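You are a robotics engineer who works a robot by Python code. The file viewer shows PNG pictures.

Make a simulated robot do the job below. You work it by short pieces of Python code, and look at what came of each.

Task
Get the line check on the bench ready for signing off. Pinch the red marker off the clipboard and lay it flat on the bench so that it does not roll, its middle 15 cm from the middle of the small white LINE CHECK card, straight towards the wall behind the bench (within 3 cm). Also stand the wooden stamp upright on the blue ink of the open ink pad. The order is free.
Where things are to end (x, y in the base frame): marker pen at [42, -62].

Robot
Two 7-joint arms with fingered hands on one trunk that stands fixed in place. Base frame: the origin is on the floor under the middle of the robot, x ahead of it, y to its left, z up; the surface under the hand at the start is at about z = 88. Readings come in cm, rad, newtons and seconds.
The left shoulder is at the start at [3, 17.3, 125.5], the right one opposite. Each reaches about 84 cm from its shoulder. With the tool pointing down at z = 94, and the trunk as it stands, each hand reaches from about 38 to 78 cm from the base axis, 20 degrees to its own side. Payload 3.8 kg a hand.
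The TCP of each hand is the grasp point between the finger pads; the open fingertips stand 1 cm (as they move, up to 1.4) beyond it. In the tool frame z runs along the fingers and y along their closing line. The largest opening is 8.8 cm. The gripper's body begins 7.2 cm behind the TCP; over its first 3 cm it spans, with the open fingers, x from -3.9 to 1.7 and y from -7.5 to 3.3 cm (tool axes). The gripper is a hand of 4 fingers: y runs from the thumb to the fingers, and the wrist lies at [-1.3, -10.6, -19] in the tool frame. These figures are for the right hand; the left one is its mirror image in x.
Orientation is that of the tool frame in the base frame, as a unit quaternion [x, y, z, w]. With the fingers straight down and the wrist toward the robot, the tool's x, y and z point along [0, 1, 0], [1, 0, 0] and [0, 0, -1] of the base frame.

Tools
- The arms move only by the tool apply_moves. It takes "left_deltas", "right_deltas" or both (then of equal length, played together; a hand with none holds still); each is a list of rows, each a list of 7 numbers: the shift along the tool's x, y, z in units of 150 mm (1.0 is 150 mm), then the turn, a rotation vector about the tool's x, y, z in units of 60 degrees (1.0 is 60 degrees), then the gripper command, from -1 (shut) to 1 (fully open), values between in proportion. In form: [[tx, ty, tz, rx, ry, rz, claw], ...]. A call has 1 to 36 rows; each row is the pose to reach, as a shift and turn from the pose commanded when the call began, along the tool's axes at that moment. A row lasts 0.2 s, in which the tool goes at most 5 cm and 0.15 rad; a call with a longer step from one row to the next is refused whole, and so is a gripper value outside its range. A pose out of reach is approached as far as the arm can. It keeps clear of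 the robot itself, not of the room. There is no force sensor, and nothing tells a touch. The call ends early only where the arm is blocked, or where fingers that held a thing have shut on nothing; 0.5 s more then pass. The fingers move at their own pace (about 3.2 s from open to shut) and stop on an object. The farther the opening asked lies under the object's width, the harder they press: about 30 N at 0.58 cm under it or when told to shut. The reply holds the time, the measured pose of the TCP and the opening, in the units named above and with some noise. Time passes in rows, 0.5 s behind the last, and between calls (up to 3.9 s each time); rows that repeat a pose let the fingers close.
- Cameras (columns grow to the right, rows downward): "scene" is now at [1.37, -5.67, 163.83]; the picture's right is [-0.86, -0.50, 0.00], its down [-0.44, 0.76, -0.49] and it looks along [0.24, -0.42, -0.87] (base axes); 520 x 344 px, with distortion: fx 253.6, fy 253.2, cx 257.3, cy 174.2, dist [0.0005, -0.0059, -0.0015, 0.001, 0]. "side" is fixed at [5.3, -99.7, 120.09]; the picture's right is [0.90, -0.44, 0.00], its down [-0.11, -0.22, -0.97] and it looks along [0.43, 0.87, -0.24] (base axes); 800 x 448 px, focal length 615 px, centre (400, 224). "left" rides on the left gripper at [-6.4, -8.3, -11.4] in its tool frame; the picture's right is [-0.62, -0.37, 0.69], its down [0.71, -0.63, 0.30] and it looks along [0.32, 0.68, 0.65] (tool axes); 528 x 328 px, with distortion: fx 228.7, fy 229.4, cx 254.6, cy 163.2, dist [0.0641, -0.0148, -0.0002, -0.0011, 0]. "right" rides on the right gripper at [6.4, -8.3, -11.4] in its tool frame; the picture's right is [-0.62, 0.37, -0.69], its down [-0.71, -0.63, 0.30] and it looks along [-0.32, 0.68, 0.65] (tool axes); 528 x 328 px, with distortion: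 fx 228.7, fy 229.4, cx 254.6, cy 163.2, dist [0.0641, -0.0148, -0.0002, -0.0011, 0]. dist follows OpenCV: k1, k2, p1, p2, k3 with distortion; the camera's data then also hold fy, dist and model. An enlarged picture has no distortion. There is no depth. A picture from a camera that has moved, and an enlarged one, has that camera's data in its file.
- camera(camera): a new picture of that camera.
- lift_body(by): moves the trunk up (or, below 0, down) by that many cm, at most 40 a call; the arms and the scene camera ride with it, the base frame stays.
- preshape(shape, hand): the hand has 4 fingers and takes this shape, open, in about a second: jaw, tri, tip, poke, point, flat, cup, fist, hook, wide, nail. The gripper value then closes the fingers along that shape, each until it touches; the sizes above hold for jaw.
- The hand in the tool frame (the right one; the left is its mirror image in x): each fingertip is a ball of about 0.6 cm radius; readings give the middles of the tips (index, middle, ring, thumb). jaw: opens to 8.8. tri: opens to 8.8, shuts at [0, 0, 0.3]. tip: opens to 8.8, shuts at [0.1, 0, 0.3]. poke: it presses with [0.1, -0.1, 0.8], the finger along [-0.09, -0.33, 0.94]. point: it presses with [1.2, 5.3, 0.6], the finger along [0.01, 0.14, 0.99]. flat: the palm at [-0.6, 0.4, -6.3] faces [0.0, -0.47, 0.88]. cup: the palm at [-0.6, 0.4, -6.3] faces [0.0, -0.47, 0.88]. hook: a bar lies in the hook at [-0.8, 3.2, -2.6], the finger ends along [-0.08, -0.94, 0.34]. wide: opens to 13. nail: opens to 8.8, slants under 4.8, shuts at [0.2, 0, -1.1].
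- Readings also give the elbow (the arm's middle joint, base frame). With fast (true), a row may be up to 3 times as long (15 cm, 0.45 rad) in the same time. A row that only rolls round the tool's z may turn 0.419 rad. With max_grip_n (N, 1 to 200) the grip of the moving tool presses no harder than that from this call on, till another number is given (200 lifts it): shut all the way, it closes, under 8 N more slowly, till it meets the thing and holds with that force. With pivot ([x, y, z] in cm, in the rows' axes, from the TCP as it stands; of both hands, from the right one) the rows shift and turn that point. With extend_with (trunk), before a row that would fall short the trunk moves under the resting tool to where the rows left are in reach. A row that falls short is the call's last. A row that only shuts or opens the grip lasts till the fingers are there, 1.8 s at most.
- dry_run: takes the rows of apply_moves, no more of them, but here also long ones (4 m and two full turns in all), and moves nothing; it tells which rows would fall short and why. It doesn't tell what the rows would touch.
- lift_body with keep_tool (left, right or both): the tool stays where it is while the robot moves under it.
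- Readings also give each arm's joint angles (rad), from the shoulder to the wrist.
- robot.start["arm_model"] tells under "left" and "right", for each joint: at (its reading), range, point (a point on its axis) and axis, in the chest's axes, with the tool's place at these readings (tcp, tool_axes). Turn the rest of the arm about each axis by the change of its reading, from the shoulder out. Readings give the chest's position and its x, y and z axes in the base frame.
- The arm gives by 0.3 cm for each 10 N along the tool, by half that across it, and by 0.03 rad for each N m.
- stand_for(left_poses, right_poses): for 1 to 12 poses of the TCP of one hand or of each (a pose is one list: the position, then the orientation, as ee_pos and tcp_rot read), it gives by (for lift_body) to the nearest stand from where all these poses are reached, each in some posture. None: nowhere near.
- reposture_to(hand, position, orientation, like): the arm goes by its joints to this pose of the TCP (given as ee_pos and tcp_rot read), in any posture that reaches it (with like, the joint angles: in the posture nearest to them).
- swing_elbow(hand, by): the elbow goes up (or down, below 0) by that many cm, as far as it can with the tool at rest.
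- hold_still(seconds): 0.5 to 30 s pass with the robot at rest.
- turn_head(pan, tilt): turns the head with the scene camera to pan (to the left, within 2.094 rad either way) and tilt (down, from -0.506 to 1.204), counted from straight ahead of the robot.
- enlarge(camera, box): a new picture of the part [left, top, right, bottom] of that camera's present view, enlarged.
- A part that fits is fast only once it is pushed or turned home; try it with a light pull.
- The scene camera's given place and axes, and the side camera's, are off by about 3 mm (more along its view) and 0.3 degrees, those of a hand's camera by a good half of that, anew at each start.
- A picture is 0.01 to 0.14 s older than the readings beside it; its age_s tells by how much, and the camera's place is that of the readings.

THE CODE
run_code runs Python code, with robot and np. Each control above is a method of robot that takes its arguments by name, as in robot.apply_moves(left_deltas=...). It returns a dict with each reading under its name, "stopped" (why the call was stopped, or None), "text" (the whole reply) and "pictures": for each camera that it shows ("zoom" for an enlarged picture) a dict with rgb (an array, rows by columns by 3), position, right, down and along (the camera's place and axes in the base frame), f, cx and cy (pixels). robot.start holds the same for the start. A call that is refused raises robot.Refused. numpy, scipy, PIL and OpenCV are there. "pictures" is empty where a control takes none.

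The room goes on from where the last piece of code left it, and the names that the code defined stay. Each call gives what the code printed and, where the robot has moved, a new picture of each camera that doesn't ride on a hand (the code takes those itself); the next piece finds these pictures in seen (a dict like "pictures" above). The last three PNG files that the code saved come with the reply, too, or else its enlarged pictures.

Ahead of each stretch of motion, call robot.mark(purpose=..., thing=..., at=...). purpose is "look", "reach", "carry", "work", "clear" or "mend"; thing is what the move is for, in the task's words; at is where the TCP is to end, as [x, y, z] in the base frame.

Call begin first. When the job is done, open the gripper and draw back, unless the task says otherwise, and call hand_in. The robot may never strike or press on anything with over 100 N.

Request:
begin()

```text
The code runs in /workdir/runs/start0.
t: 0.0
left_ee_pos: [49.15, -4.0, 112.68]
left_tcp_rot: [0.707, 0.707, 0.0, 0.0]
left_grip_width: 8.76
left_shape: jaw
left_fingertips: [[-0.45, 4.9, 0.12], [0.92, 4.94, 0.29], [2.3, 5.04, 0.02], [0.05, -5.02, 0.07]]
left_joint angles: [-0.834, 0.724, -0.386, 1.927, -1.26, 0.365, 1.639]
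left_elbow: [20.14, 9.33, 152.04]
right_ee_pos: [37.72, -42.48, 111.35]
right_tcp_rot: [0.707, 0.707, 0.0, -0.001]
right_grip_width: 8.78
right_shape: jaw
right_fingertips: [[0.52, 4.86, 0.3], [-0.87, 5.0, 0.25], [-2.22, 4.99, -0.05], [-0.04, -5.03, 0.11]]
right_joint angles: [0.698, 0.175, -0.077, 2.14, 1.061, 0.272, -1.847]
right_elbow: [10.02, -33.51, 152.92]
trunk travel left (down, up): [-26.2, 32.8]
chest position: [0.12, 0.01, 125.41]
chest axes: [[1.0, 0.0004, -0.0002], [-0.0004, 1.0, 0.0001], [0.0002, -0.0001, 1.0]]
head pan, tilt: [-1.045, 1.061]
at 0 s; pictures: scene, side
```

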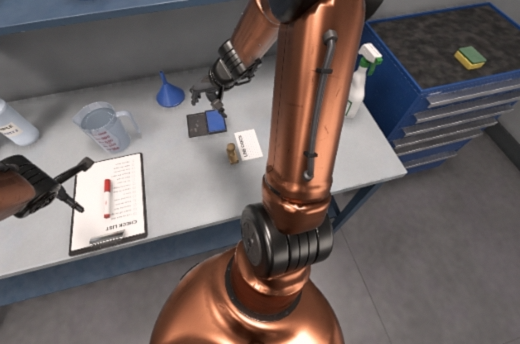

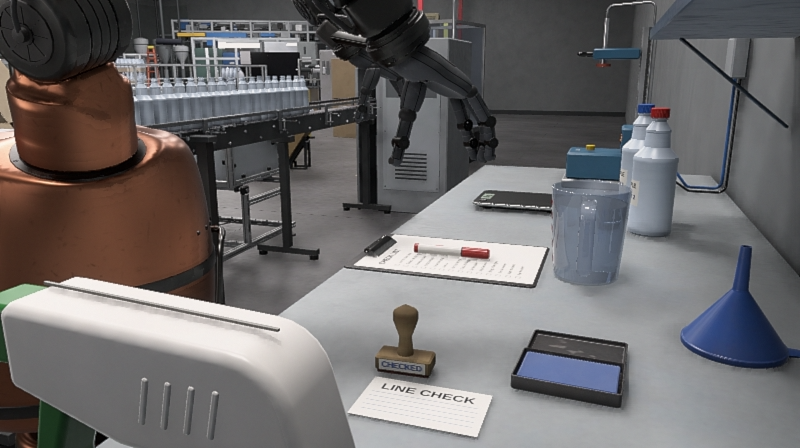

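```python
from PIL import Image
import os, json
print(robot.start.keys())
print(robot.start['text'] if 'text' in robot.start else '')
for k,p in robot.start['pictures'].items():
    print(k,{a:b for a,b in p.items() if a!='rgb'})
print(robot.start['arm_model'])
def save(p,n): Image.fromarray(p['rgb']).save(n)
z1=robot.enlarge(camera='scene',box=[170,90,290,180])['pictures']['zoom']
z2=robot.enlarge(camera='scene',box=[50,140,190,260])['pictures']['zoom']
z3=robot.enlarge(camera='side',box=[330,280,650,448])['pictures']['zoom']
for i,z in enumerate([z1,z2,z3]):
    print(z['rgb'].shape,{a:b for a,b in z.items() if a!='rgb'}); save(z,f'z{i}.png')
```

```text
dict_keys(['stopped', 'text', 't', 'left_ee_pos', 'left_tcp_rot', 'left_grip_width', 'left_shape', 'left_fingertips', 'left_joint angles', 'left_elbow', 'right_ee_pos', 'right_tcp_rot', 'right_grip_width', 'right_shape', 'right_fingertips', 'right_joint angles', 'right_elbow', 'trunk travel left (down, up)', 'chest position', 'chest axes', 'head pan, tilt', 'pictures', 'arm_model'])
t: 0.0
left_ee_pos: [49.15, -4.0, 112.68]
left_tcp_rot: [0.707, 0.707, 0.0, 0.0]
left_grip_width: 8.76
left_shape: jaw
left_fingertips: [[-0.45, 4.9, 0.12], [0.92, 4.94, 0.29], [2.3, 5.04, 0.02], [0.05, -5.02, 0.07]]
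left_joint angles: [-0.834, 0.724, -0.386, 1.927, -1.26, 0.365, 1.639]
left_elbow: [20.14, 9.33, 152.04]
right_ee_pos: [37.72, -42.48, 111.35]
right_tcp_rot: [0.707, 0.707, 0.0, -0.001]
right_grip_width: 8.78
right_shape: jaw
right_fingertips: [[0.52, 4.86, 0.3], [-0.87, 5.0, 0.25], [-2.22, 4.99, -0.05], [-0.04, -5.03, 0.11]]
right_joint angles: [0.698, 0.175, -0.077, 2.14, 1.061, 0.272, -1.847]
right_elbow: [10.02, -33.51, 152.92]
trunk travel left (down, up): [-26.2, 32.8]
chest position: [0.12, 0.01, 125.41]
chest axes: [[1.0, 0.0004, -0.0002], [-0.0004, 1.0, 0.0001], [0.0002, -0.0001, 1.0]]
head pan, tilt: [-1.045, 1.061]
scene {'position': array([  1.37,  -5.67, 163.83]), 'right': array([-8.650e-01, -5.018e-01,  1.000e-04]), 'down': array([-0.4381,  0.7551, -0.4876]), 'along': array([ 0.2446, -0.4219, -0.873 ]), 'f': 253.6, 'cx': 257.3, 'cy': 174.2, 'fy': 253.2, 'dist': array([ 0.0005, -0.0059, -0.0015,  0.001 ,  0.    ]), 'model': 'radial', 'age_s': 0.025}
right {'position': array([ 29.33, -36.18, 122.81]), 'right': array([ 0.3682, -0.6198,  0.6931]), 'down': array([-0.63  , -0.7145, -0.3042]), 'along': array([ 0.6837, -0.3247, -0.6535]), 'f': 228.7, 'cx': 254.6, 'cy': 163.2, 'fy': 229.4, 'dist': array([ 0.0641, -0.0148, -0.0002, -0.0011,  0.    ]), 'model': 'radial', 'age_s': 0.032}
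left {'position': array([ 40.76, -10.47, 124.01]), 'right': array([-0.367 , -0.6208, -0.6928]), 'down': array([-0.6302,  0.7138, -0.3057]), 'along': array([ 0.6842,  0.3244, -0.6532]), 'f': 228.7, 'cx': 254.6, 'cy': 163.2, 'fy': 229.4, 'dist': array([ 0.0641, -0.0148, -0.0002, -0.0011,  0.    ]), 'model': 'radial', 'age_s': 0.038}
side {'position': array([  5.3 , -99.7 , 120.09]), 'right': array([ 0.8969, -0.4423,  0.    ]), 'down': array([-0.1078, -0.2186, -0.9699]), 'along': array([ 0.429 ,  0.8698, -0.2437]), 'f': 615.4, 'cx': 400.0, 'cy': 224.0, 'age_s': 0.027}
{'left': {'at': [-0.83392, 0.72466, -0.38519, 1.92632, -1.25978, 0.36547, 1.63974], 'range': [[-2.25147, 2.25147], [-1.46608, 2.05949], [-2.56563, 2.56563], [0.03491, 2.56563], [-2.86234, 2.86234], [-2.00713, 2.00713], [-3.00197, 3.00197]], 'point': [[2.97, 11.94, -14.83], [2.97, 17.36, 0.02], [7.28, 15.39, 8.46], [19.97, 9.16, 26.4], [27.54, 4.52, 21.46], [38.53, -2.7, 6.08], [42.75, -2.7, 0.49]], 'axis': [[-0.0002, 0.343, 0.9393], [0.7407, 0.6312, -0.2303], [-0.4452, 0.2043, -0.8719], [0.4973, 0.8661, -0.051], [-0.5431, 0.3566, 0.7602], [0.7963, -0.0685, 0.601], [-0.6024, 0.0002, 0.7982]], 'slides': [False, False, False, False, False, False, False], 'tcp': [49.14, -3.96, -12.89], 'tool_axes': [[-0.0002, 1.0, -0.0003], [1.0, 0.0002, 0.0008], [0.0008, -0.0003, -1.0]]}, 'right': {'at': [0.69848, 0.17383, -0.0761, 2.13925, 1.06151, 0.27157, -1.84638], 'range': [[-2.25147, 2.25147], [-1.46608, 2.05949], [-2.56563, 2.56563], [0.03491, 2.56563], [-2.86234, 2.86234], [-2.00713, 2.00713], [-3.00197, 3.00197]], 'point': [[2.97, -11.91, -14.83], [2.97, -17.33, 0.03], [4.25, -21.6, 8.61], [9.73, -33.67, 27.22], [16.44, -38.58, 21.37], [26.99, -43.8, 4.91], [31.2, -43.81, -0.68]], 'axis': [[0.0002, 0.3428, -0.9394], [0.643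, 0.7194, 0.2627], [0.1322, -0.4421, 0.8872], [0.6985, 0.6766, 0.233], [0.5216, -0.2583, -0.8132], [0.7684, -0.2721, 0.5793], [0.6019, -0.0003, -0.7986]], 'slides': [False, False, False, False, False, False, False], 'tcp': [37.58, -42.55, -14.07], 'tool_axes': [[0.0002, 1.0, -0.0002], [1.0, -0.0002, 0.0001], [0.0001, -0.0002, -1.0]]}}
(347, 520, 3) {'position': array([  1.37,  -5.67, 163.83]), 'right': array([-8.650e-01, -5.018e-01,  1.000e-04]), 'down': array([-0.4381,  0.7551, -0.4876]), 'along': array([ 0.2446, -0.4219, -0.873 ]), 'f': 975.9, 'cx': 365.2, 'cy': 323.9, 'age_s': 0.025}
(347, 520, 3) {'position': array([  1.37,  -5.67, 163.83]), 'right': array([-8.650e-01, -5.018e-01,  1.000e-04]), 'down': array([-0.4381,  0.7551, -0.4876]), 'along': array([ 0.2446, -0.4219, -0.873 ]), 'f': 726.7, 'cx': 655.4, 'cy': 97.9, 'age_s': 0.025}
(448, 800, 3) {'position': array([  5.3 , -99.7 , 120.09]), 'right': array([ 0.8969, -0.4423,  0.    ]), 'down': array([-0.1078, -0.2186, -0.9699]), 'along': array([ 0.429 ,  0.8698, -0.2437]), 'f': 1538.6, 'cx': 175.0, 'cy': -112.0, 'age_s': 0.027}
at 0 s; pictures: z0.png, z1.png, z2.png
```

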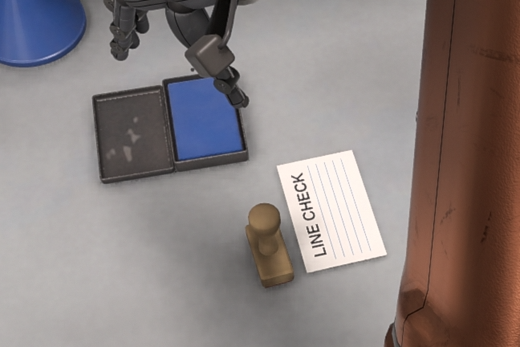

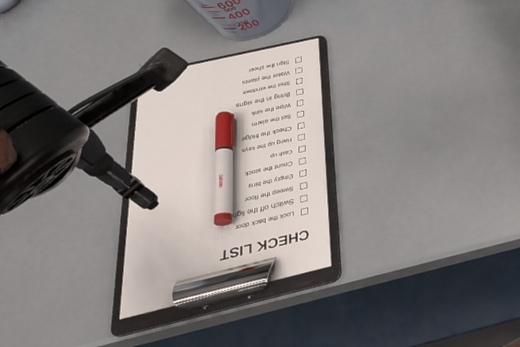

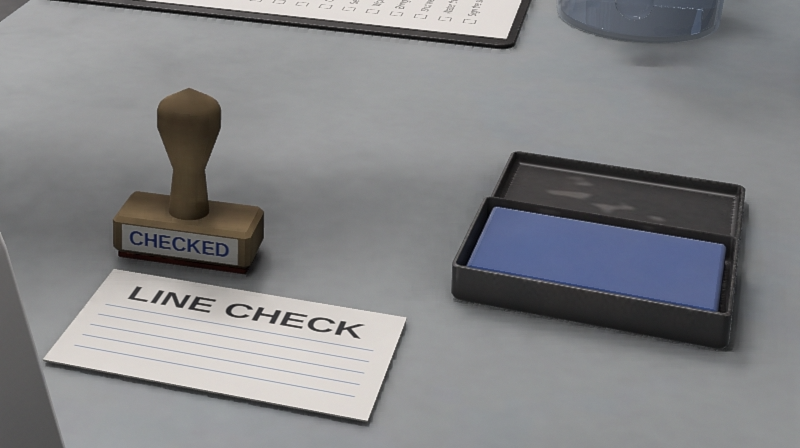

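```python
import cv2
from scipy.spatial.transform import Rotation as R
np.set_printoptions(precision=2,suppress=True)
def ray(p,u,v):
    if 'dist' in p and p['dist'] is not None:
        K=np.array([[p['f'],0,p['cx']],[0,p.get('fy',p['f']),p['cy']],[0,0,1.]])
        x,y=cv2.undistortPoints(np.array([[[u,v]]],float),K,np.array(p['dist'],float))[0,0]
    else:
        x,y=(u-p['cx'])/p['f'],(v-p['cy'])/p['f']
    d=np.array(p['right'])*x+np.array(p['down'])*y+np.array(p['along'])
    return np.array(p['position'],float),d/np.linalg.norm(d)
def onz(p,u,v,z):
    o,d=ray(p,u,v); return o+d*(z-o[2])/d[2]
def tri(*obs):
    A=np.zeros((3,3));b=np.zeros(3);rs=[]
    for p,u,v in obs:
        o,d=ray(p,u,v);M=np.eye(3)-np.outer(d,d);A+=M;b+=M@o;rs.append((o,M))
    x=np.linalg.solve(A,b)
    return x,[round(float(np.linalg.norm(M@(x-o))),2) for o,M in rs]
def proj(p,X):
    d=np.array(X,float)-p['position']
    c=np.array([d@p['right'],d@p['down'],d@p['along']])
    if 'dist' in p and p['dist'] is not None:
        K=np.array([[p['f'],0,p['cx']],[0,p.get('fy',p['f']),p['cy']],[0,0,1.]])
        return cv2.projectPoints(c[None],np.zeros(3),np.zeros(3),K,np.array(p['dist'],float))[0][0,0]
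    return np.array([p['cx']+p['f']*c[0]/c[2],p['cy']+p['f']*c[1]/c[2]])
print('card')
for a,b in [((277,166),(406,317)),((352,150),(369,420)),((386,254),(44,360)),((307,272),(114,269))]:
    print(tri((z1,*a),(z3,*b)), onz(z1,*a,88),onz(z3,*b,88))
print('ink')
for a,b in [((168,83),(725,245)),((178,160),(493,207)),((243,150),(467,266))]:
    print(tri((z1,*a),(z3,*b)))
print('stamp top',tri((z1,264,215),(z3,189,90)))
z4=robot.enlarge(camera='side',box=[390,220,523,295])['pictures']['zoom']; save(z4,'z0.png')
save(robot.start['pictures']['left'],'z1.png');save(robot.start['pictures']['right'],'z2.png')
```

```text
card
(array([ 38.83, -53.24,  87.97]), [0.14, 0.14]) [ 38.96 -53.29  88.  ] [ 38.61 -53.36  88.  ]
(array([ 33.5 , -58.65,  87.95]), [0.14, 0.14]) [ 33.62 -58.69  88.  ] [ 33.28 -58.78  88.  ]
(array([ 24.5 , -49.68,  87.93]), [0.19, 0.19]) [ 24.67 -49.71  88.  ] [ 24.25 -49.87  88.  ]
(array([ 29.82, -44.31,  87.97]), [0.15, 0.15]) [ 29.97 -44.35  88.  ] [ 29.62 -44.44  88.  ]
ink
(array([ 53.54, -55.87,  89.09]), [0.19, 0.19])
(array([ 46.94, -48.35,  89.02]), [0.18, 0.18])
(array([ 42.26, -52.55,  89.09]), [0.08, 0.08])
stamp top (array([ 33.53, -43.74,  95.26]), [0.06, 0.06])
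at 0 s; pictures: z0.png, z1.png, z2.png
```

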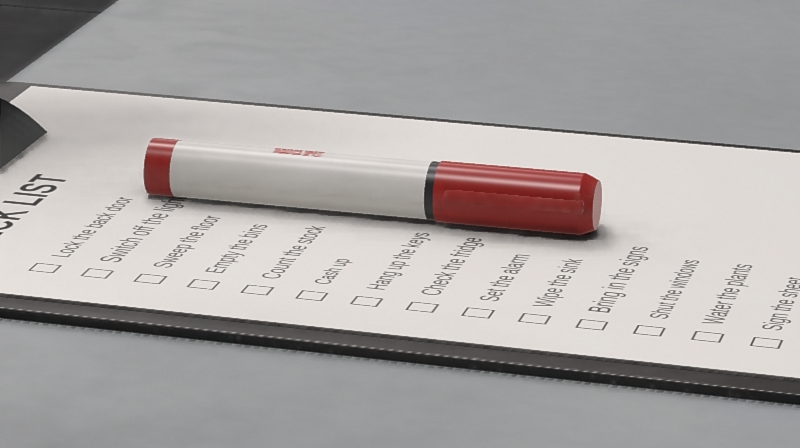

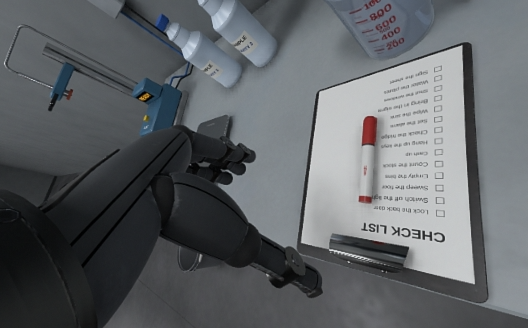

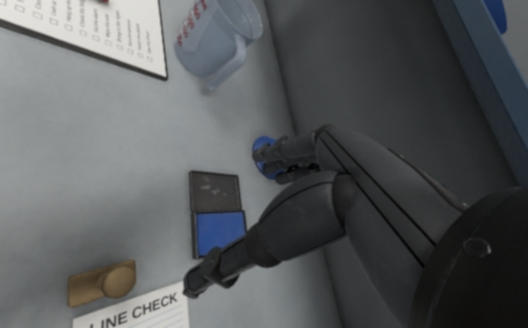

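```python
zl=robot.enlarge(camera='left',box=[290,100,450,220])['pictures']['zoom']; save(zl,'z0.png')
zr=robot.enlarge(camera='right',box=[50,235,170,325])['pictures']['zoom']; save(zr,'z1.png')
zs=robot.enlarge(camera='scene',box=[64,170,151,228])['pictures']['zoom']; save(zs,'z2.png')
S=robot.start['pictures']['scene']
for u,v in [(0,277),(147,238),(240,216),(405,174),(0,100),(160,75),(270,58)]:
    print(onz(S,u,v,88))
```

```text
[68.62 22.94 88.  ]
[40.26 -6.6  88.  ]
[ 19.76 -26.57  88.  ]
[-21.08 -67.7   88.  ]
[132.19 -19.16  88.  ]
[ 84.53 -63.99  88.  ]
[ 48.31 -98.2   88.  ]
at 0 s; pictures: z0.png, z1.png, z2.png
```

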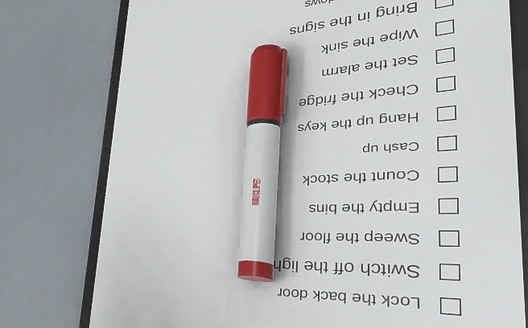

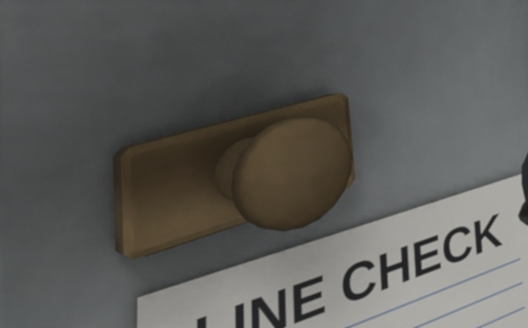

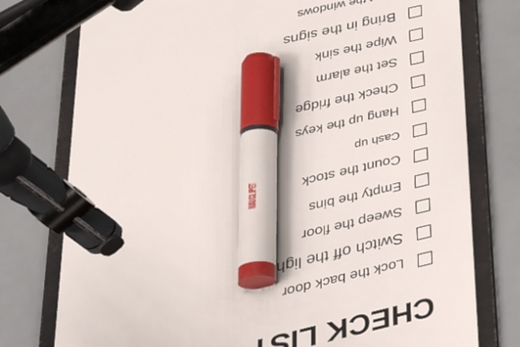

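```python
# marker ends
print('tail',tri((zs,257,277),(z4,151,167),(zl,255,276)))
print('cap',tri((zs,260,57),(z4,596,205),(zl,266,48)))
print('band',tri((zs,259,131),(z4,433,191),(zl,263,126)))
print('text top',tri((zs,253,195),(z4,298,152),(zl,258,191)))
# paper checkboxes
print(tri((zs,425,259),(z4,45,268),(zl,451,307)))
print(tri((zs,421,180),(z4,151,279),(zl,449,238)))
print(tri((zs,416,83),(z4,367,301),(zl,447,144)), tri((zs,417,107),(z4,367,301),(zl,447,113)),tri((zs,416,83),(z4,367,301),(zl,447,113)))
# stamp
print('stamp knob',tri((zr,292,173),(z3,189,112),(z1,264,218)))
for a in [(114,220),(132,192),(263,207),(251,238)]: print(onz(z3,*a,90.1))
for a in [(116,151),(128,257),(347,94)]: print(onz(zr,*a,90.1))
print(tri((zr,126,255),(z3,114,220)),tri((zr,118,151),(z3,132,192)),tri((zr,346,95),(z3,262,207)))
print(onz(z3,118,256,87.95),onz(z3,247,274,87.95))
print('pad outer bottom',onz(z3,452,296,87.95),onz(z3,728,348,87.95))
print('pad rim',tri((z3,453,264),(z1,248,152)),tri((z3,487,199),(z1,175,163)),tri((z3,735,237),(z1,164,79)))
```

```text
tail (array([54.77, -5.45, 88.98]), [0.28, 0.07, 0.22])
cap (array([ 64.41, -14.93,  89.06]), [0.25, 0.07, 0.2])
band (array([ 60.94, -11.55,  89.03]), [0.29, 0.06, 0.24])
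text top (array([57.87, -8.73, 89.82]), [0.26, 0.08, 0.29])
(array([ 48.48, -10.73,  88.18]), [0.25, 0.14, 0.31])
(array([ 50.82, -13.39,  88.63]), [0.9, 0.4, 0.61])
(array([ 54.93, -17.28,  88.41]), [1.36, 0.37, 1.53]) (array([ 55.15, -17.29,  88.18]), [0.35, 0.11, 0.35]) (array([ 55.22, -17.71,  88.57]), [0.88, 0.36, 0.57])
stamp knob (array([ 33.38, -43.92,  94.42]), [0.36, 0.11, 0.29])
[ 29.81 -44.08  90.1 ]
[ 31.66 -41.9   90.1 ]
[ 36.18 -45.82  90.1 ]
[ 34.29 -48.14  90.1 ]
[ 31.7  -40.63  90.1 ]
[ 29.91 -42.86  90.1 ]
[ 36.21 -44.89  90.1 ]
(array([ 30.1 , -42.96,  89.52]), [0.18, 0.18]) (array([ 31.94, -40.82,  89.55]), [0.19, 0.19]) (array([ 36.4 , -45.06,  89.68]), [0.15, 0.15])
[ 30.3  -43.36  87.95] [ 34.6  -47.28  87.95]
pad outer bottom [ 41.35 -52.72  87.95] [ 48.61 -60.83  87.95]
pad rim (array([ 41.59, -52.47,  89.29]), [0.08, 0.08]) (array([ 46.94, -47.85,  89.17]), [0.14, 0.14]) (array([ 54.02, -55.92,  89.38]), [0.17, 0.17])
at 0 s; pictures: none, as the robot has not moved
```

```python
SD=robot.start['pictures']['side']
print('jug base',onz(SD,585,275,88),onz(S,114,143,88),'rim',tri((SD,591,187),(S,96,114)),'handle',tri((SD,590,203),(S,127,112)))
print('funnel',onz(SD,735,345,88),onz(S,171,96,88),tri((SD,746,247),(S,162,72)))
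print('spray',onz(S,353,112,88))
def Rd(yaw):
    a=np.radians(yaw); y=np.array([np.cos(a),np.sin(a),0]); z=np.array([0,0,-1.]); return R.from_matrix(np.c_[np.cross(y,z),y,z])
cmd={h:[np.array(robot.start[h+'_ee_pos'],float),Rd(0)] for h in('left','right')}
def G(w): return float(np.clip(2*w/8.8-1,-1,1))
def rows(h,poses):
    p0,R0=cmd[h]; out=[]
    for p,Rm,w in poses:
        out.append([*map(float,R0.inv().apply(np.array(p)-p0)/15),*map(float,(R0.inv()*Rm).as_rotvec()/np.radians(60)),G(w)])
    return out
def show(r,h='right'):
    Rm=R.from_quat(r[h+'_tcp_rot']); y=Rm.apply([0,1,0])
    print('t',r['t'],'stopped',r['stopped'],'pos',r[h+'_ee_pos'],'cmd',cmd[h][0],'yaw %.1f'%np.degrees(np.arctan2(y[1],y[0])),'z',Rm.apply([0,0,1]).round(3).tolist(),'w',r[h+'_grip_width'])
    print(' tips',r[h+'_fingertips'],'\n q',r[h+'_joint angles'],'elbow',r[h+'_elbow'],'chest',r['chest position'])
def tipsW(r,h='right'): return np.array(r[h+'_ee_pos'])+R.from_quat(r[h+'_tcp_rot']).apply(np.array(r[h+'_fingertips']))
def go(right=None,left=None,**kw):
    a={}
    if right: a['right_deltas']=rows('right',right)
    if left: a['left_deltas']=rows('left',left)
    r=robot.apply_moves(**a,**kw)
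    for h,ps in(('right',right),('left',left)):
        if ps: cmd[h]=[np.array(ps[-1][0],float),ps[-1][1]]; show(r,h)
    if r['stopped']: print(r['text'])
    return r
P=[([33.3,-43.9,100],Rd(0),6),([33.3,-43.9,94.4],Rd(0),6),([47.9,-54.2,98],Rd(-5),6),([47.9,-54.2,95.5],Rd(-5),6),([47.9,-54.2,101],Rd(-5),6),([50,-25,100],Rd(30),6),([59.6,-10.2,95],Rd(45.5),4),([59.6,-10.2,88.5],Rd(45.5),4),([59.6,-10.2,95],Rd(45.5),4),([48,-30,100],Rd(45.5),4),([42.3,-62,98],Rd(42),4),([42.3,-62,88.3],Rd(42),4)]
print(robot.dry_run(right_deltas=rows('right',P))['text'])
zk=robot.enlarge(camera='side',box=[340,300,473,380])['pictures']['zoom']; save(zk,'z0.png')
```

```text
jug base [ 73.59 -28.53  88.  ] [ 74.87 -27.18  88.  ] rim (array([ 73.88, -28.29, 102.51]), [0.25, 0.25]) handle (array([ 67.51, -34.64, 101.5 ]), [0.14, 0.14])
funnel [ 71.49 -56.41  88.  ] [ 72.13 -56.46  88.  ] (array([ 71.44, -56.13, 100.24]), [0.08, 0.08])
spray [  4.   -85.77  88.  ]
right hand would fall short: row 12 (row 12: the arm is stretched; short by 7.2 cm and 0.0 rad; the last pose is in reach with the trunk moved by -10.0 cm; with extend_with the robot looks for a place from which the rows are in reach)
right fingertips at the last pose, as now bent (base frame): [[45.6, -58.4, 88.1], [46.6, -59.4, 88.0], [47.5, -60.4, 88.3], [38.5, -65.4, 88.2]]
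at 0 s; pictures: scene, side, z0.png
```

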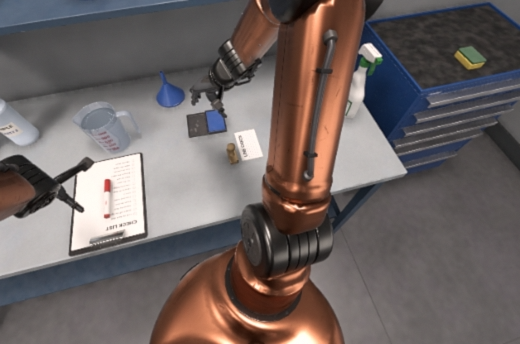

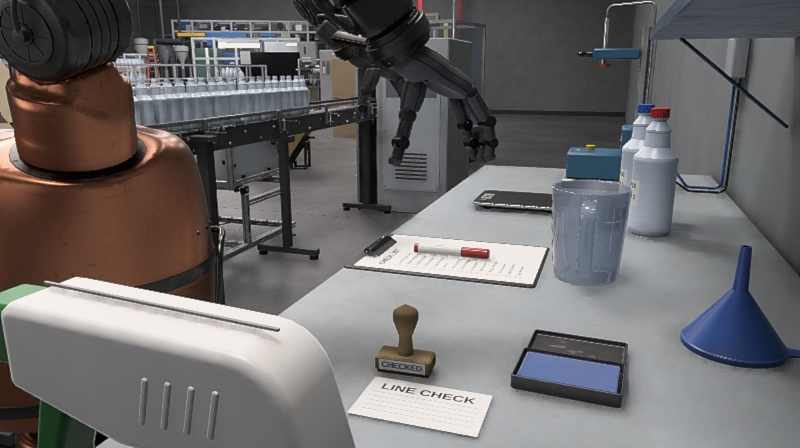

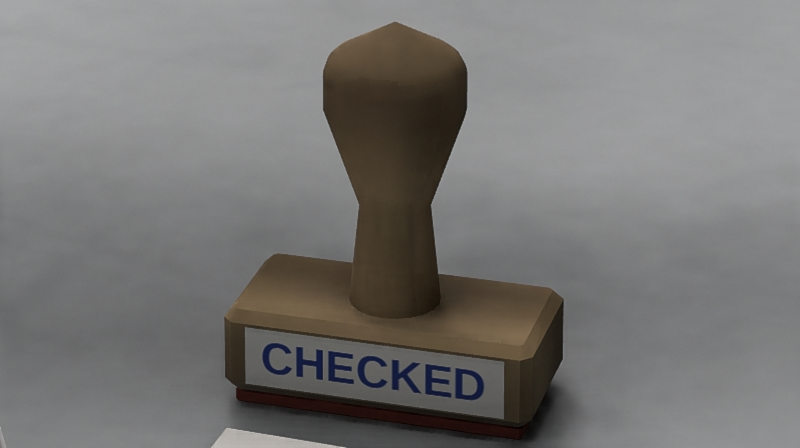

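```python
def atxy(p,u,v,xy):
    o,d=ray(p,u,v); t=(np.array(xy)-o[:2])@d[:2]/(d[:2]@d[:2]); return o+t*d
for u,v in [(395,22),(323,70),(467,70),(323,108),(467,108),(360,205),(431,205),(349,300),(441,300)]: print((u,v),atxy(zk,u,v,[33.3,-43.95]))
for yaw in (42,35,30,25,20,15):
    Q=P[:10]+[([42.3,-62,98],Rd(yaw),4),([42.3,-62,93],Rd(yaw),4),([42.3,-62,89],Rd(yaw),4),([42.3,-62,88],Rd(yaw),4)]
    print(yaw,robot.dry_run(right_deltas=rows('right',Q))['text'].split('\n')[0])
print(robot.stand_for(right_poses=[[*p,*Rm.as_quat()] for p,Rm,w in P])['text'])
for z in (120,125,130,135): print(z,onz(S,0,30,z),onz(S,190,3,z),onz(SD,650,39,z))
```

```text
(395, 22) [ 33.44 -44.02  95.51]
(323, 70) [ 32.18 -43.42  94.52]
(467, 70) [ 34.67 -44.68  94.54]
(323, 108) [ 32.18 -43.42  93.74]
(467, 108) [ 34.67 -44.68  93.75]
(360, 205) [ 32.83 -43.72  91.69]
(431, 205) [ 34.07 -44.35  91.7 ]
(349, 300) [ 32.64 -43.63  89.67]
(441, 300) [ 34.25 -44.45  89.68]
42 right hand would fall short: row 12, 13, 14 (row 12: the arm is stretched; short by 2.9 cm and 0.0 rad; the last pose is in reach with the trunk moved by -10.0 cm; with extend_with the robot looks for a place from which the rows are in reach)
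35 right hand would fall short: row 13, 14 (row 13: the arm is stretched; short by 1.1 cm and 0.0 rad; the last pose is in reach with the trunk moved by -5.0 cm; with extend_with the robot looks for a place from which the rows are in reach)
30 every row is in reach
25 every row is in reach
20 every row is in reach
15 every row is in reach
by: None
120 [103.64 -30.76 120.  ] [ 63.47 -70.02 120.  ] [   3.75 -101.12  120.  ]
125 [ 91.97 -27.9  125.  ] [ 56.39 -62.68 125.  ] [ 90.   -22.17 125.  ]
130 [ 80.31 -25.04 130.  ] [ 49.3  -55.34 130.  ] [176.25  56.78 130.  ]
135 [ 68.64 -22.17 135.  ] [ 42.22 -48.   135.  ] [262.51 135.72 135.  ]
at 0 s; pictures: scene, side
```

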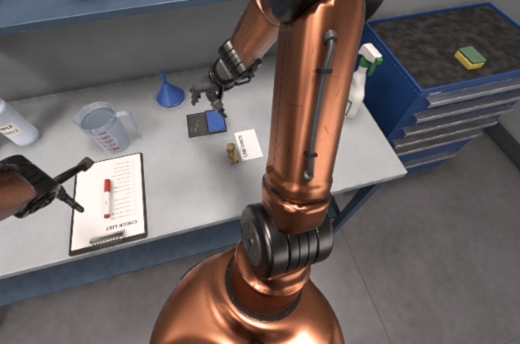

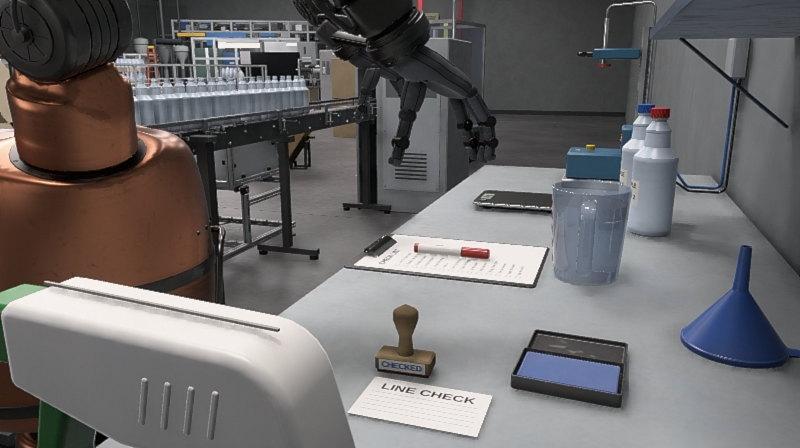

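```python
from scipy.special import comb
def bez(pts,n,y0,y1,w0,w1,yr=(0,1),wr=(0,1)):
    pts=np.array(pts,float);k=len(pts)-1
    T=np.linspace(0,1,400);C=sum(comb(k,i)*((1-T)**(k-i)*T**i)[:,None]*pts[i] for i in range(k+1))
    L=np.r_[0,np.cumsum(np.linalg.norm(np.diff(C,axis=0),axis=1))];out=[]
    for j in range(1,n+1):
        t=j/n;s=t*t*(3-2*t)
        p=np.array([np.interp(s*L[-1],L,C[:,i]) for i in range(3)])
        a=np.clip((s-yr[0])/(yr[1]-yr[0]),0,1);b=np.clip((t-wr[0])/(wr[1]-wr[0]),0,1)
        out.append((p,Rd(y0+(y1-y0)*a),w0+(w1-w0)*b))
    return out
robot.mark(purpose='reach',thing='red marker',at=[59.8,-10.4,88.6])
r=robot.preshape(shape='nail',hand='right'); show(r)
path=bez([cmd['right'][0],[47,-30,104],[58,-14,98],[59.8,-10.4,93.5]],18,0,45.5,8.8,3.0,wr=(0,0.85))
print(robot.dry_run(right_deltas=rows('right',path))['text'])
r=go(path); print(tipsW(r))
a=robot.enlarge(camera='side',box=[390,195,523,270])['pictures']['zoom']; save(a,'z0.png')
b=robot.camera(camera='right')['pictures']['right']; save(b,'z1.png')
c=robot.camera(camera='left')['pictures']['left']; save(c,'z2.png')
for t in tipsW(r): print(proj(a,t),proj(b,t))
```

```text
t 0.9 stopped None pos [37.84, -42.76, 111.4] cmd [ 37.72 -42.48 111.35] yaw 0.0 z [-0.001, 0.001, -1.0] w 8.81
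 tips [[0.11, 4.9, 0.11], [-0.67, -0.27, -3.47], [-2.07, -0.6, -4.37], [-0.04, -5.03, 0.11]] 
 q [0.696, 0.176, -0.075, 2.138, 1.059, 0.269, -1.843] elbow [9.66, -33.76, 152.68] chest [0.07, -0.03, 125.41]
every row is in reach
right fingertips at the last pose, as now bent (base frame): [[63.1, -6.9, 93.3], [60.0, -11.1, 97.0], [60.8, -12.3, 97.9], [56.2, -14.0, 93.4]]
t 5.0 stopped None pos [59.79, -10.6, 93.39] cmd [ 59.8 -10.4  93.5] yaw 45.6 z [0.001, 0.002, -1.0] w 2.93
 tips [[0.12, 2.1, -1.0], [-0.65, -0.28, -4.07], [-2.08, -0.64, -4.61], [0.1, -2.11, -1.13]] 
 q [0.019, 1.138, -0.161, 1.403, 1.091, 0.34, -1.929] elbow [33.78, -22.07, 135.05] chest [0.09, -0.03, 125.44]
[[ 61.17  -9.02  94.39]
 [ 60.06 -11.26  97.46]
 [ 60.82 -12.52  98.  ]
 [ 58.24 -12.04  94.52]]
[399.56 142.08] [264.   180.55]
[409.34  59.19] [297.86 205.54]
[455.93  46.67] [319.34 226.31]
[366.92 170.91] [240.55 230.89]
at 5 s; pictures: scene, side, z0.png, z1.png, z2.png
```

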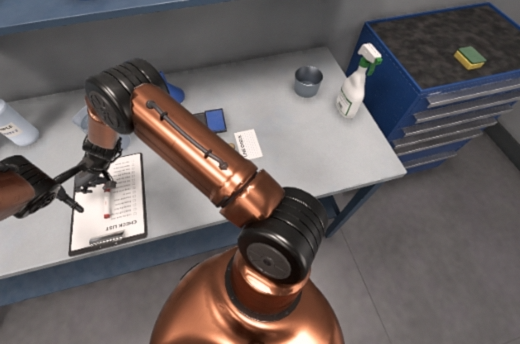

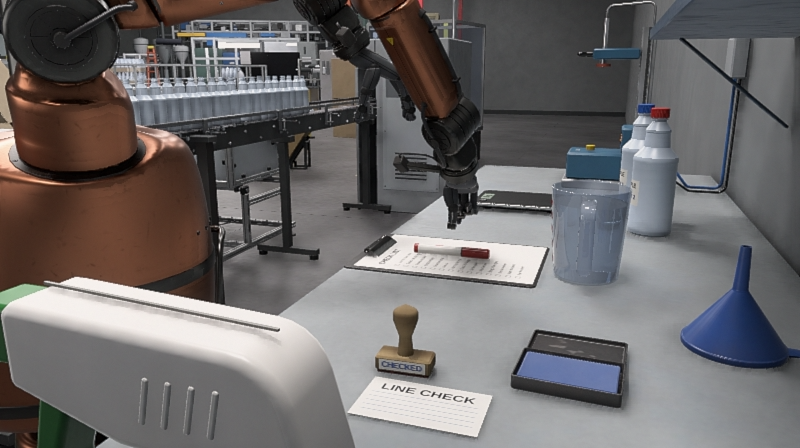

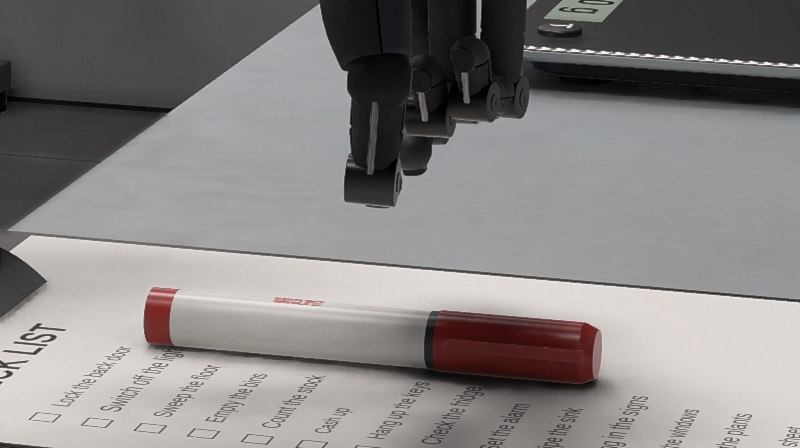

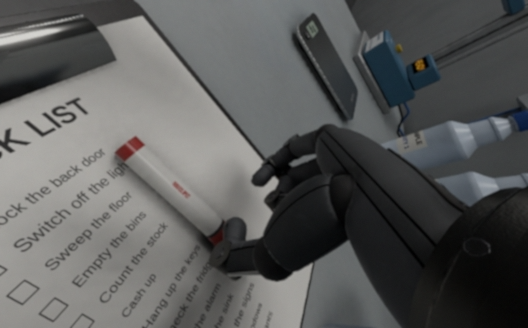

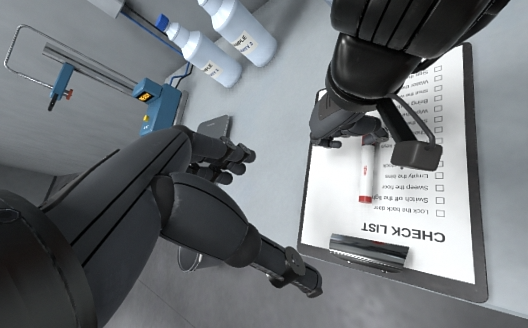

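```python
from PIL import ImageDraw
def over(p,pts,n,lines=()):
    im=Image.fromarray(p['rgb']).convert('RGB');d=ImageDraw.Draw(im)
    for X in pts:
        u,v=proj(p,X);d.ellipse([u-2,v-2,u+2,v+2],outline=(0,255,0))
    for A,B in lines: d.line([*proj(p,A),*proj(p,B)],fill=(0,200,255))
    im.save(n)
M0=np.array([54.77,-5.45,89.02]);M1=np.array([64.41,-14.93,89.06])
b2=robot.enlarge(camera='right',box=[90,125,310,265])['pictures']['zoom']; over(b2,tipsW(r),'z0.png',[(M0,M1)])
c2=robot.enlarge(camera='left',box=[290,100,450,220])['pictures']['zoom']; over(c2,tipsW(r),'z1.png',[(M0,M1)])
s2=robot.enlarge(camera='scene',box=[64,170,151,228])['pictures']['zoom']; over(s2,tipsW(r),'z2.png',[(M0,M1)])
```

```text
at 5 s; pictures: z0.png, z1.png, z2.png
```

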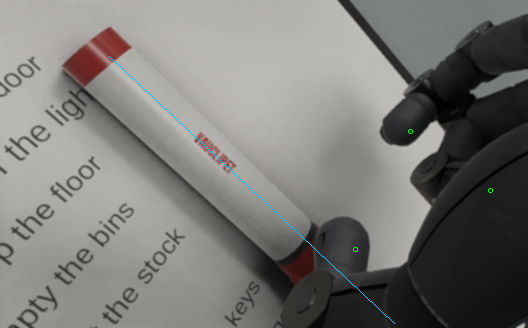

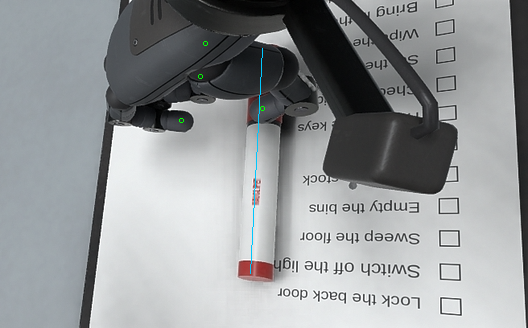

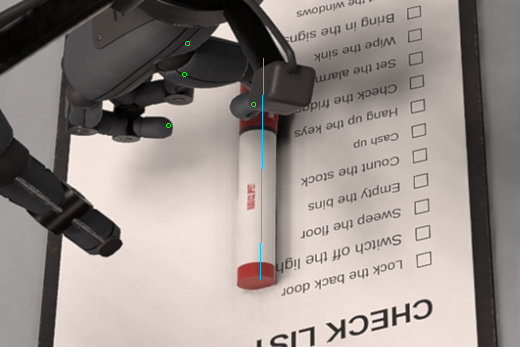

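```python
print('text',tri((b2,215,152),(z4,298,152)),tri((b2,215,152),(zl,258,191)),tri((b2,215,152),(z4,298,152),(zl,258,191)))
print('band',tri((b2,294,240),(z4,433,191),(zl,263,126)))
print('tail',tri((b2,87,47),(z4,151,167),(zl,255,276)))
yv=Rd(45.5).apply([0,1,0]);xv=Rd(45.5).apply([1,0,0])
for z in(88.9,89.05):
  for p,uv in[(b2,(87,47)),(b2,(294,240)),(zl,(255,276)),(zl,(263,126)),(zl,(266,48))]:
    X=onz(p,*uv,z);print(z,X,round(X@yv,2),round(X@xv,2))
m=tipsW(r)[[0,3]].mean(0);print('tips mid',m,m@yv,m@xv, M0@yv,M1@yv,M0@xv,M1@xv)
print('thumb low',atxy(a,380,207,tipsW(r)[3][:2]),'index low',atxy(a,412,175,tipsW(r)[0][:2]))
```

```text
text (array([57.76, -8.57, 89.69]), [0.28, 0.28]) (array([56.65, -8.92, 91.45]), [0.12, 0.12]) (array([57.65, -8.74, 89.78]), [0.32, 0.27, 0.14])
band (array([ 60.75, -11.53,  88.89]), [0.24, 0.19, 0.09])
tail (array([54.48, -5.43, 88.96]), [0.36, 0.25, 0.12])
88.9 [54.21 -5.18 88.9 ] 34.3 -42.3
88.9 [ 60.51 -11.39  88.9 ] 34.29 -51.14
88.9 [54.58 -5.52 88.9 ] 34.32 -42.79
88.9 [ 60.75 -11.62  88.9 ] 34.29 -51.48
88.9 [ 64.35 -15.09  88.9 ] 34.34 -56.47
89.05 [54.17 -5.25 89.05] 34.22 -42.31
89.05 [ 60.41 -11.39  89.05] 34.21 -51.07
89.05 [54.52 -5.54 89.05] 34.26 -42.77
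89.05 [ 60.66 -11.62  89.05] 34.23 -51.41
89.05 [ 64.24 -15.07  89.05] 34.28 -56.39
tips mid [ 59.71 -10.53  94.46] 34.33976935211638 -49.96569835937292 34.501585457812546 34.49673650768146 -42.88468259060872 -56.40503674601761
thumb low [ 58.58 -12.25  93.46] index low [61.51 -9.23 93.4 ]
at 5 s; pictures: none, as the robot has not moved
```

```python
print('nail',tri((b2,383,137),(a,410,174),(c2,192,121)))
tgt=np.array([59.72,-10.38,88.2])
r=go(bez([cmd['right'][0],tgt],7,45.5,45.5,3.0,3.0)); print(tipsW(r))
a=robot.enlarge(camera='side',box=[390,205,523,280])['pictures']['zoom']; save(a,'z0.png')
b2=robot.enlarge(camera='right',box=[170,140,330,250])['pictures']['zoom']; save(b2,'z1.png')
c2=robot.enlarge(camera='left',box=[320,125,420,190])['pictures']['zoom']; save(c2,'z2.png')
```

```text
nail (array([61.34, -9.15, 93.35]), [0.32, 0.15, 0.21])
t 6.7 stopped None pos [59.76, -10.46, 88.28] cmd [ 59.72 -10.38  88.2 ] yaw 45.6 z [0.0, 0.006, -1.0] w 2.93
 tips [[0.12, 2.1, -1.0], [-0.65, -0.28, -4.07], [-2.08, -0.64, -4.61], [0.19, -2.21, -1.1]] 
 q [0.099, 1.26, -0.087, 1.316, 1.1, 0.295, -2.007] elbow [34.38, -22.92, 130.4] chest [0.09, -0.01, 125.44]
[[ 61.14  -8.88  89.29]
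 [ 60.03 -11.14  92.35]
 [ 60.8  -12.4   92.88]
 [ 58.08 -11.91  89.37]]
at 7 s; pictures: scene, side, z0.png, z1.png, z2.png
```

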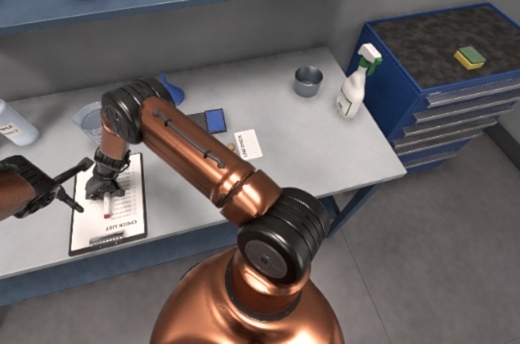

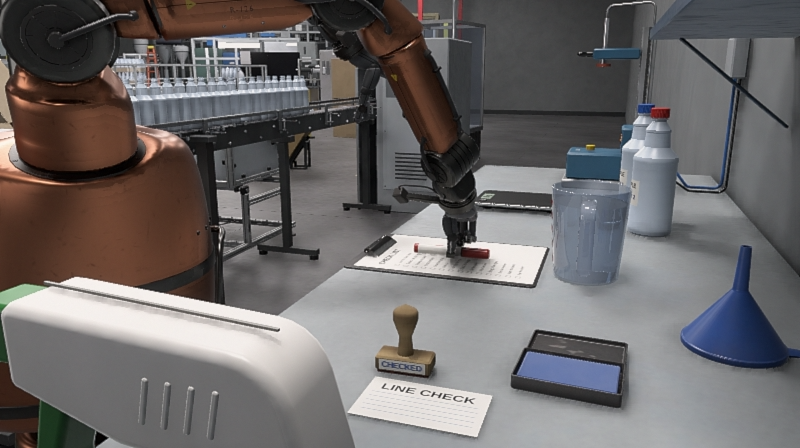

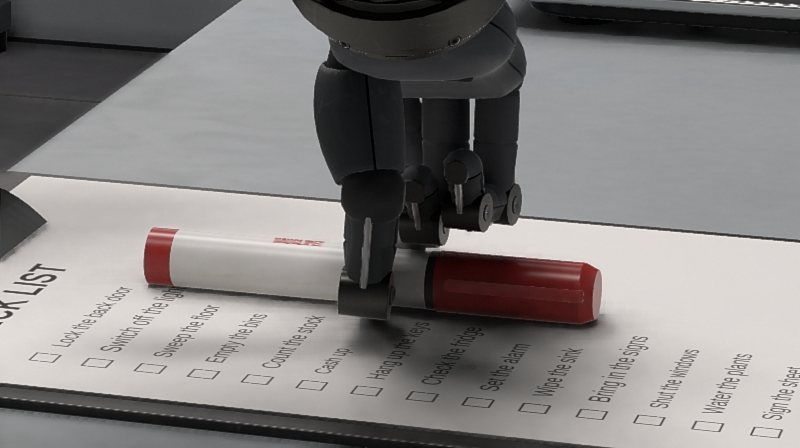

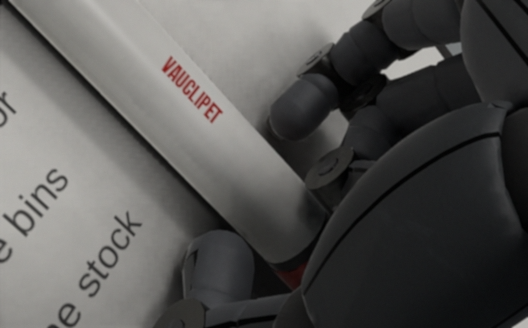

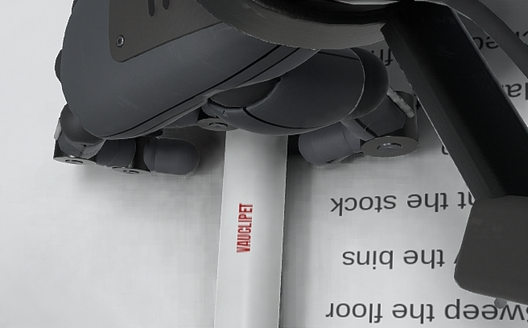

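```python
p,Rm=cmd['right']
r=go([(p,Rm,0)],max_grip_n=5); print(tipsW(r)); r_grip=r
a=robot.enlarge(camera='side',box=[390,205,523,280])['pictures']['zoom']; save(a,'z0.png')
b2=robot.enlarge(camera='right',box=[170,140,330,250])['pictures']['zoom']; save(b2,'z1.png')
c2=robot.enlarge(camera='left',box=[320,125,420,190])['pictures']['zoom']; save(c2,'z2.png')
```

```text
t 8.6 stopped None pos [59.77, -10.46, 88.32] cmd [ 59.72 -10.38  88.2 ] yaw 45.6 z [0.0, 0.006, -1.0] w 1.04
 tips [[0.25, 0.8, -1.01], [-0.69, -0.29, -4.44], [-2.11, -0.6, -5.03], [0.19, -1.71, -1.12]] 
 q [0.099, 1.26, -0.087, 1.316, 1.1, 0.295, -2.007] elbow [34.38, -22.92, 130.4] chest [0.08, -0.02, 125.44]
[[ 60.15  -9.72  89.33]
 [ 60.06 -11.18  92.76]
 [ 60.86 -12.4   93.34]
 [ 58.44 -11.56  89.43]]
at 9 s; pictures: scene, side, z0.png, z1.png, z2.png
```

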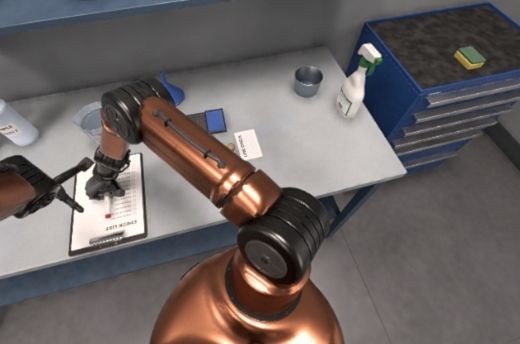

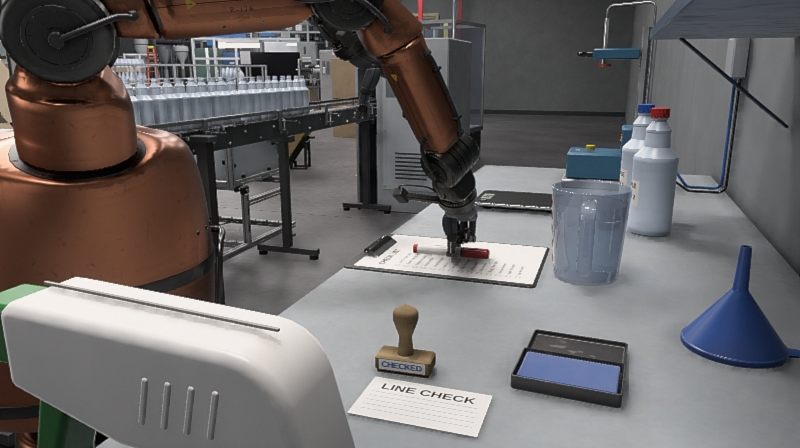

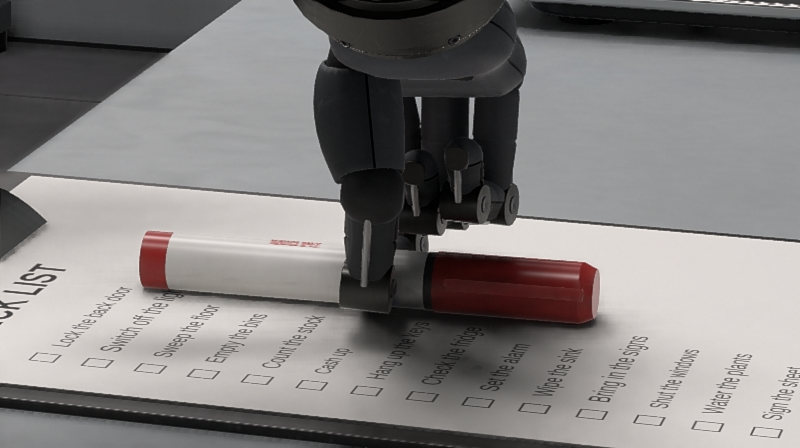

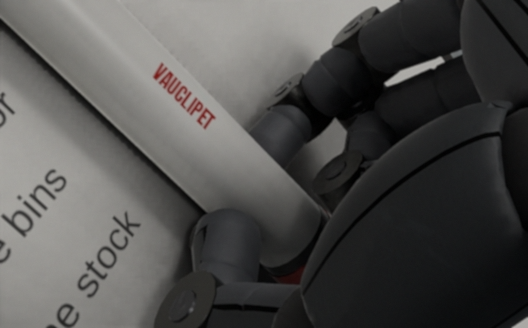

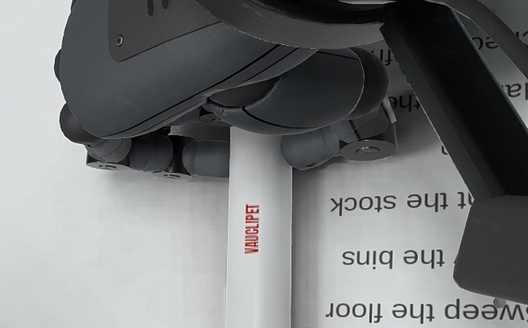

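```python
robot.mark(purpose='carry',thing='red marker',at=[42.7,-62.1,88.1])
p,Rm=cmd['right']
r=go([(p+[0,0,dz],Rm,0) for dz in(0.4,1.2,2.0,2.8,3.6)]); print(tipsW(r))
a=robot.enlarge(camera='side',box=[390,205,523,280])['pictures']['zoom']; save(a,'z0.png')
b2=robot.enlarge(camera='right',box=[170,140,330,250])['pictures']['zoom']; save(b2,'z1.png')
c2=robot.enlarge(camera='left',box=[290,100,450,220])['pictures']['zoom']; save(c2,'z2.png')
```

```text
t 10.0 stopped None pos [59.86, -10.38, 91.64] cmd [ 59.72 -10.38  91.8 ] yaw 45.6 z [0.002, 0.004, -1.0] w 1.04
 tips [[0.25, 0.8, -1.01], [-0.69, -0.19, -4.82], [-2.1, -0.5, -5.24], [0.19, -1.7, -1.26]] 
 q [0.054, 1.175, -0.119, 1.381, 1.075, 0.312, -1.943] elbow [33.97, -22.43, 133.57] chest [0.09, -0.02, 125.44]
[[ 60.24  -9.64  92.65]
 [ 60.21 -11.02  96.46]
 [ 61.   -12.23  96.87]
 [ 58.53 -11.47  92.89]]
at 10 s; pictures: scene, side, z0.png, z1.png, z2.png
```

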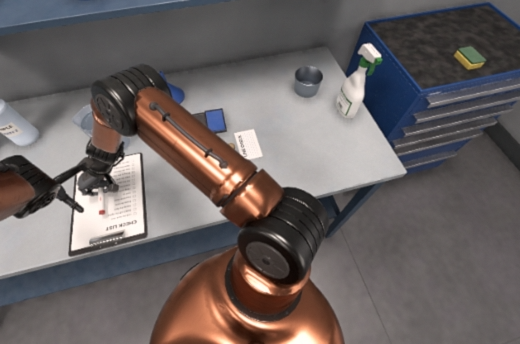

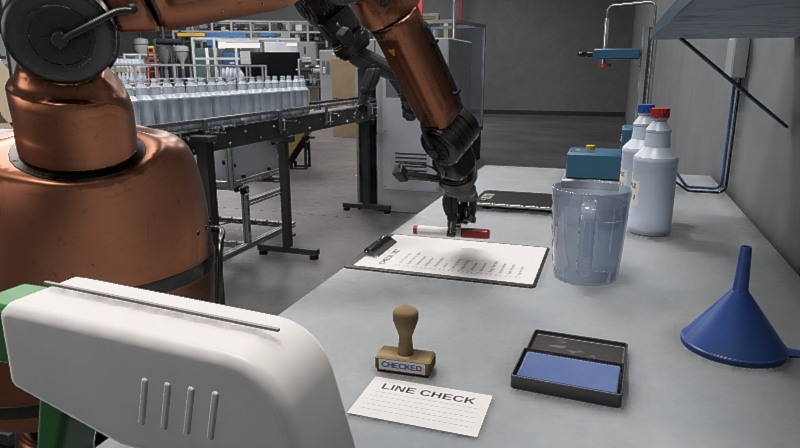

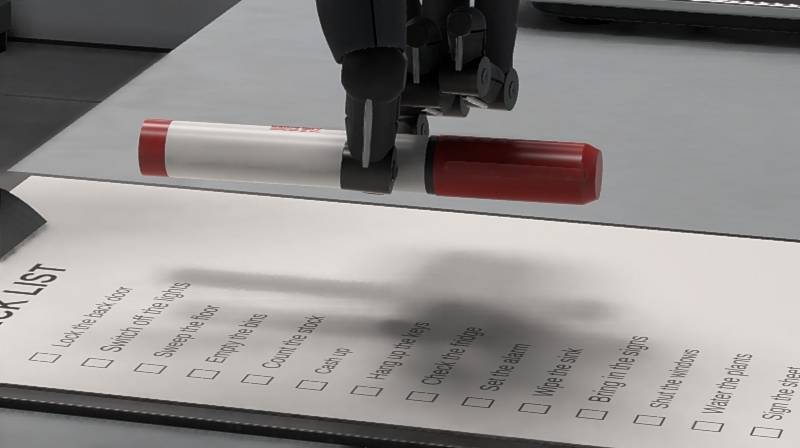

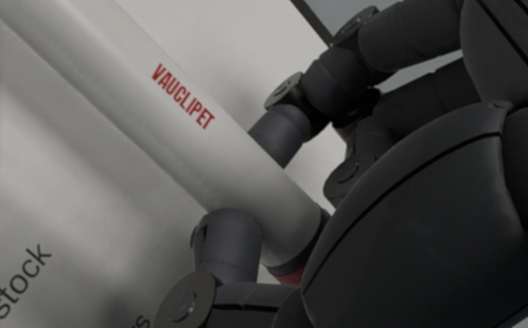

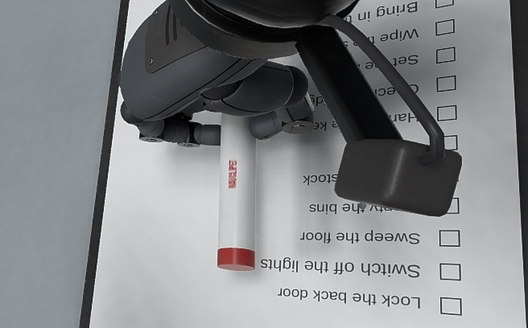

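```python
path=bez([cmd['right'][0],[56,-16,97],[45,-50,96],[42.6,-62.5,97],[42.7,-62.3,90.0]],26,45.5,24,0,0)
print(robot.dry_run(right_deltas=rows('right',path+[([42.7,-62.3,87.8],Rd(24),0)]))['text'])
print(np.array([p for p,_,_ in path])[12:])
r=go(path); print(tipsW(r))
a=robot.enlarge(camera='side',box=[420,300,684,448])['pictures']['zoom']; save(a,'z0.png')
b=robot.camera(camera='right')['pictures']['right']; save(b,'z1.png')
b2=robot.enlarge(camera='right',box=[170,140,330,250])['pictures']['zoom']; save(b2,'z2.png')
```

```text
every row is in reach
right fingertips at the last pose, as now bent (base frame): [[43.3, -61.7, 88.8], [42.8, -63.1, 92.6], [43.0, -64.5, 93.1], [41.0, -62.8, 89.0]]
[[ 49.79 -36.9   95.84]
 [ 48.8  -40.07  95.87]
 [ 47.84 -43.21  95.86]
 [ 46.92 -46.29  95.78]
 [ 46.06 -49.25  95.64]
 [ 45.27 -52.06  95.42]
 [ 44.55 -54.68  95.1 ]
 [ 43.93 -57.05  94.64]
 [ 43.41 -59.12  94.01]
 [ 43.02 -60.76  93.14]
 [ 42.79 -61.81  92.04]
 [ 42.71 -62.22  90.97]
 [ 42.7  -62.3   90.25]
 [ 42.7  -62.3   90.  ]]
t 15.6 stopped None pos [42.63, -62.47, 89.84] cmd [ 42.7 -62.3  90. ] yaw 23.8 z [-0.003, -0.001, -1.0] w 1.0
 tips [[0.31, 0.82, -0.97], [-0.69, -0.19, -4.82], [-2.1, -0.5, -5.24], [0.24, -1.72, -1.12]] 
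 q [0.953, 1.26, -0.333, 0.62, 0.915, 1.066, -1.902] elbow [20.38, -44.72, 122.58] chest [0.07, -0.04, 125.37]
[[ 43.26 -61.85  90.81]
 [ 42.75 -63.18  94.66]
 [ 43.04 -64.59  95.08]
 [ 40.96 -62.94  90.96]]
at 16 s; pictures: scene, side, z0.png, z1.png, z2.png
```

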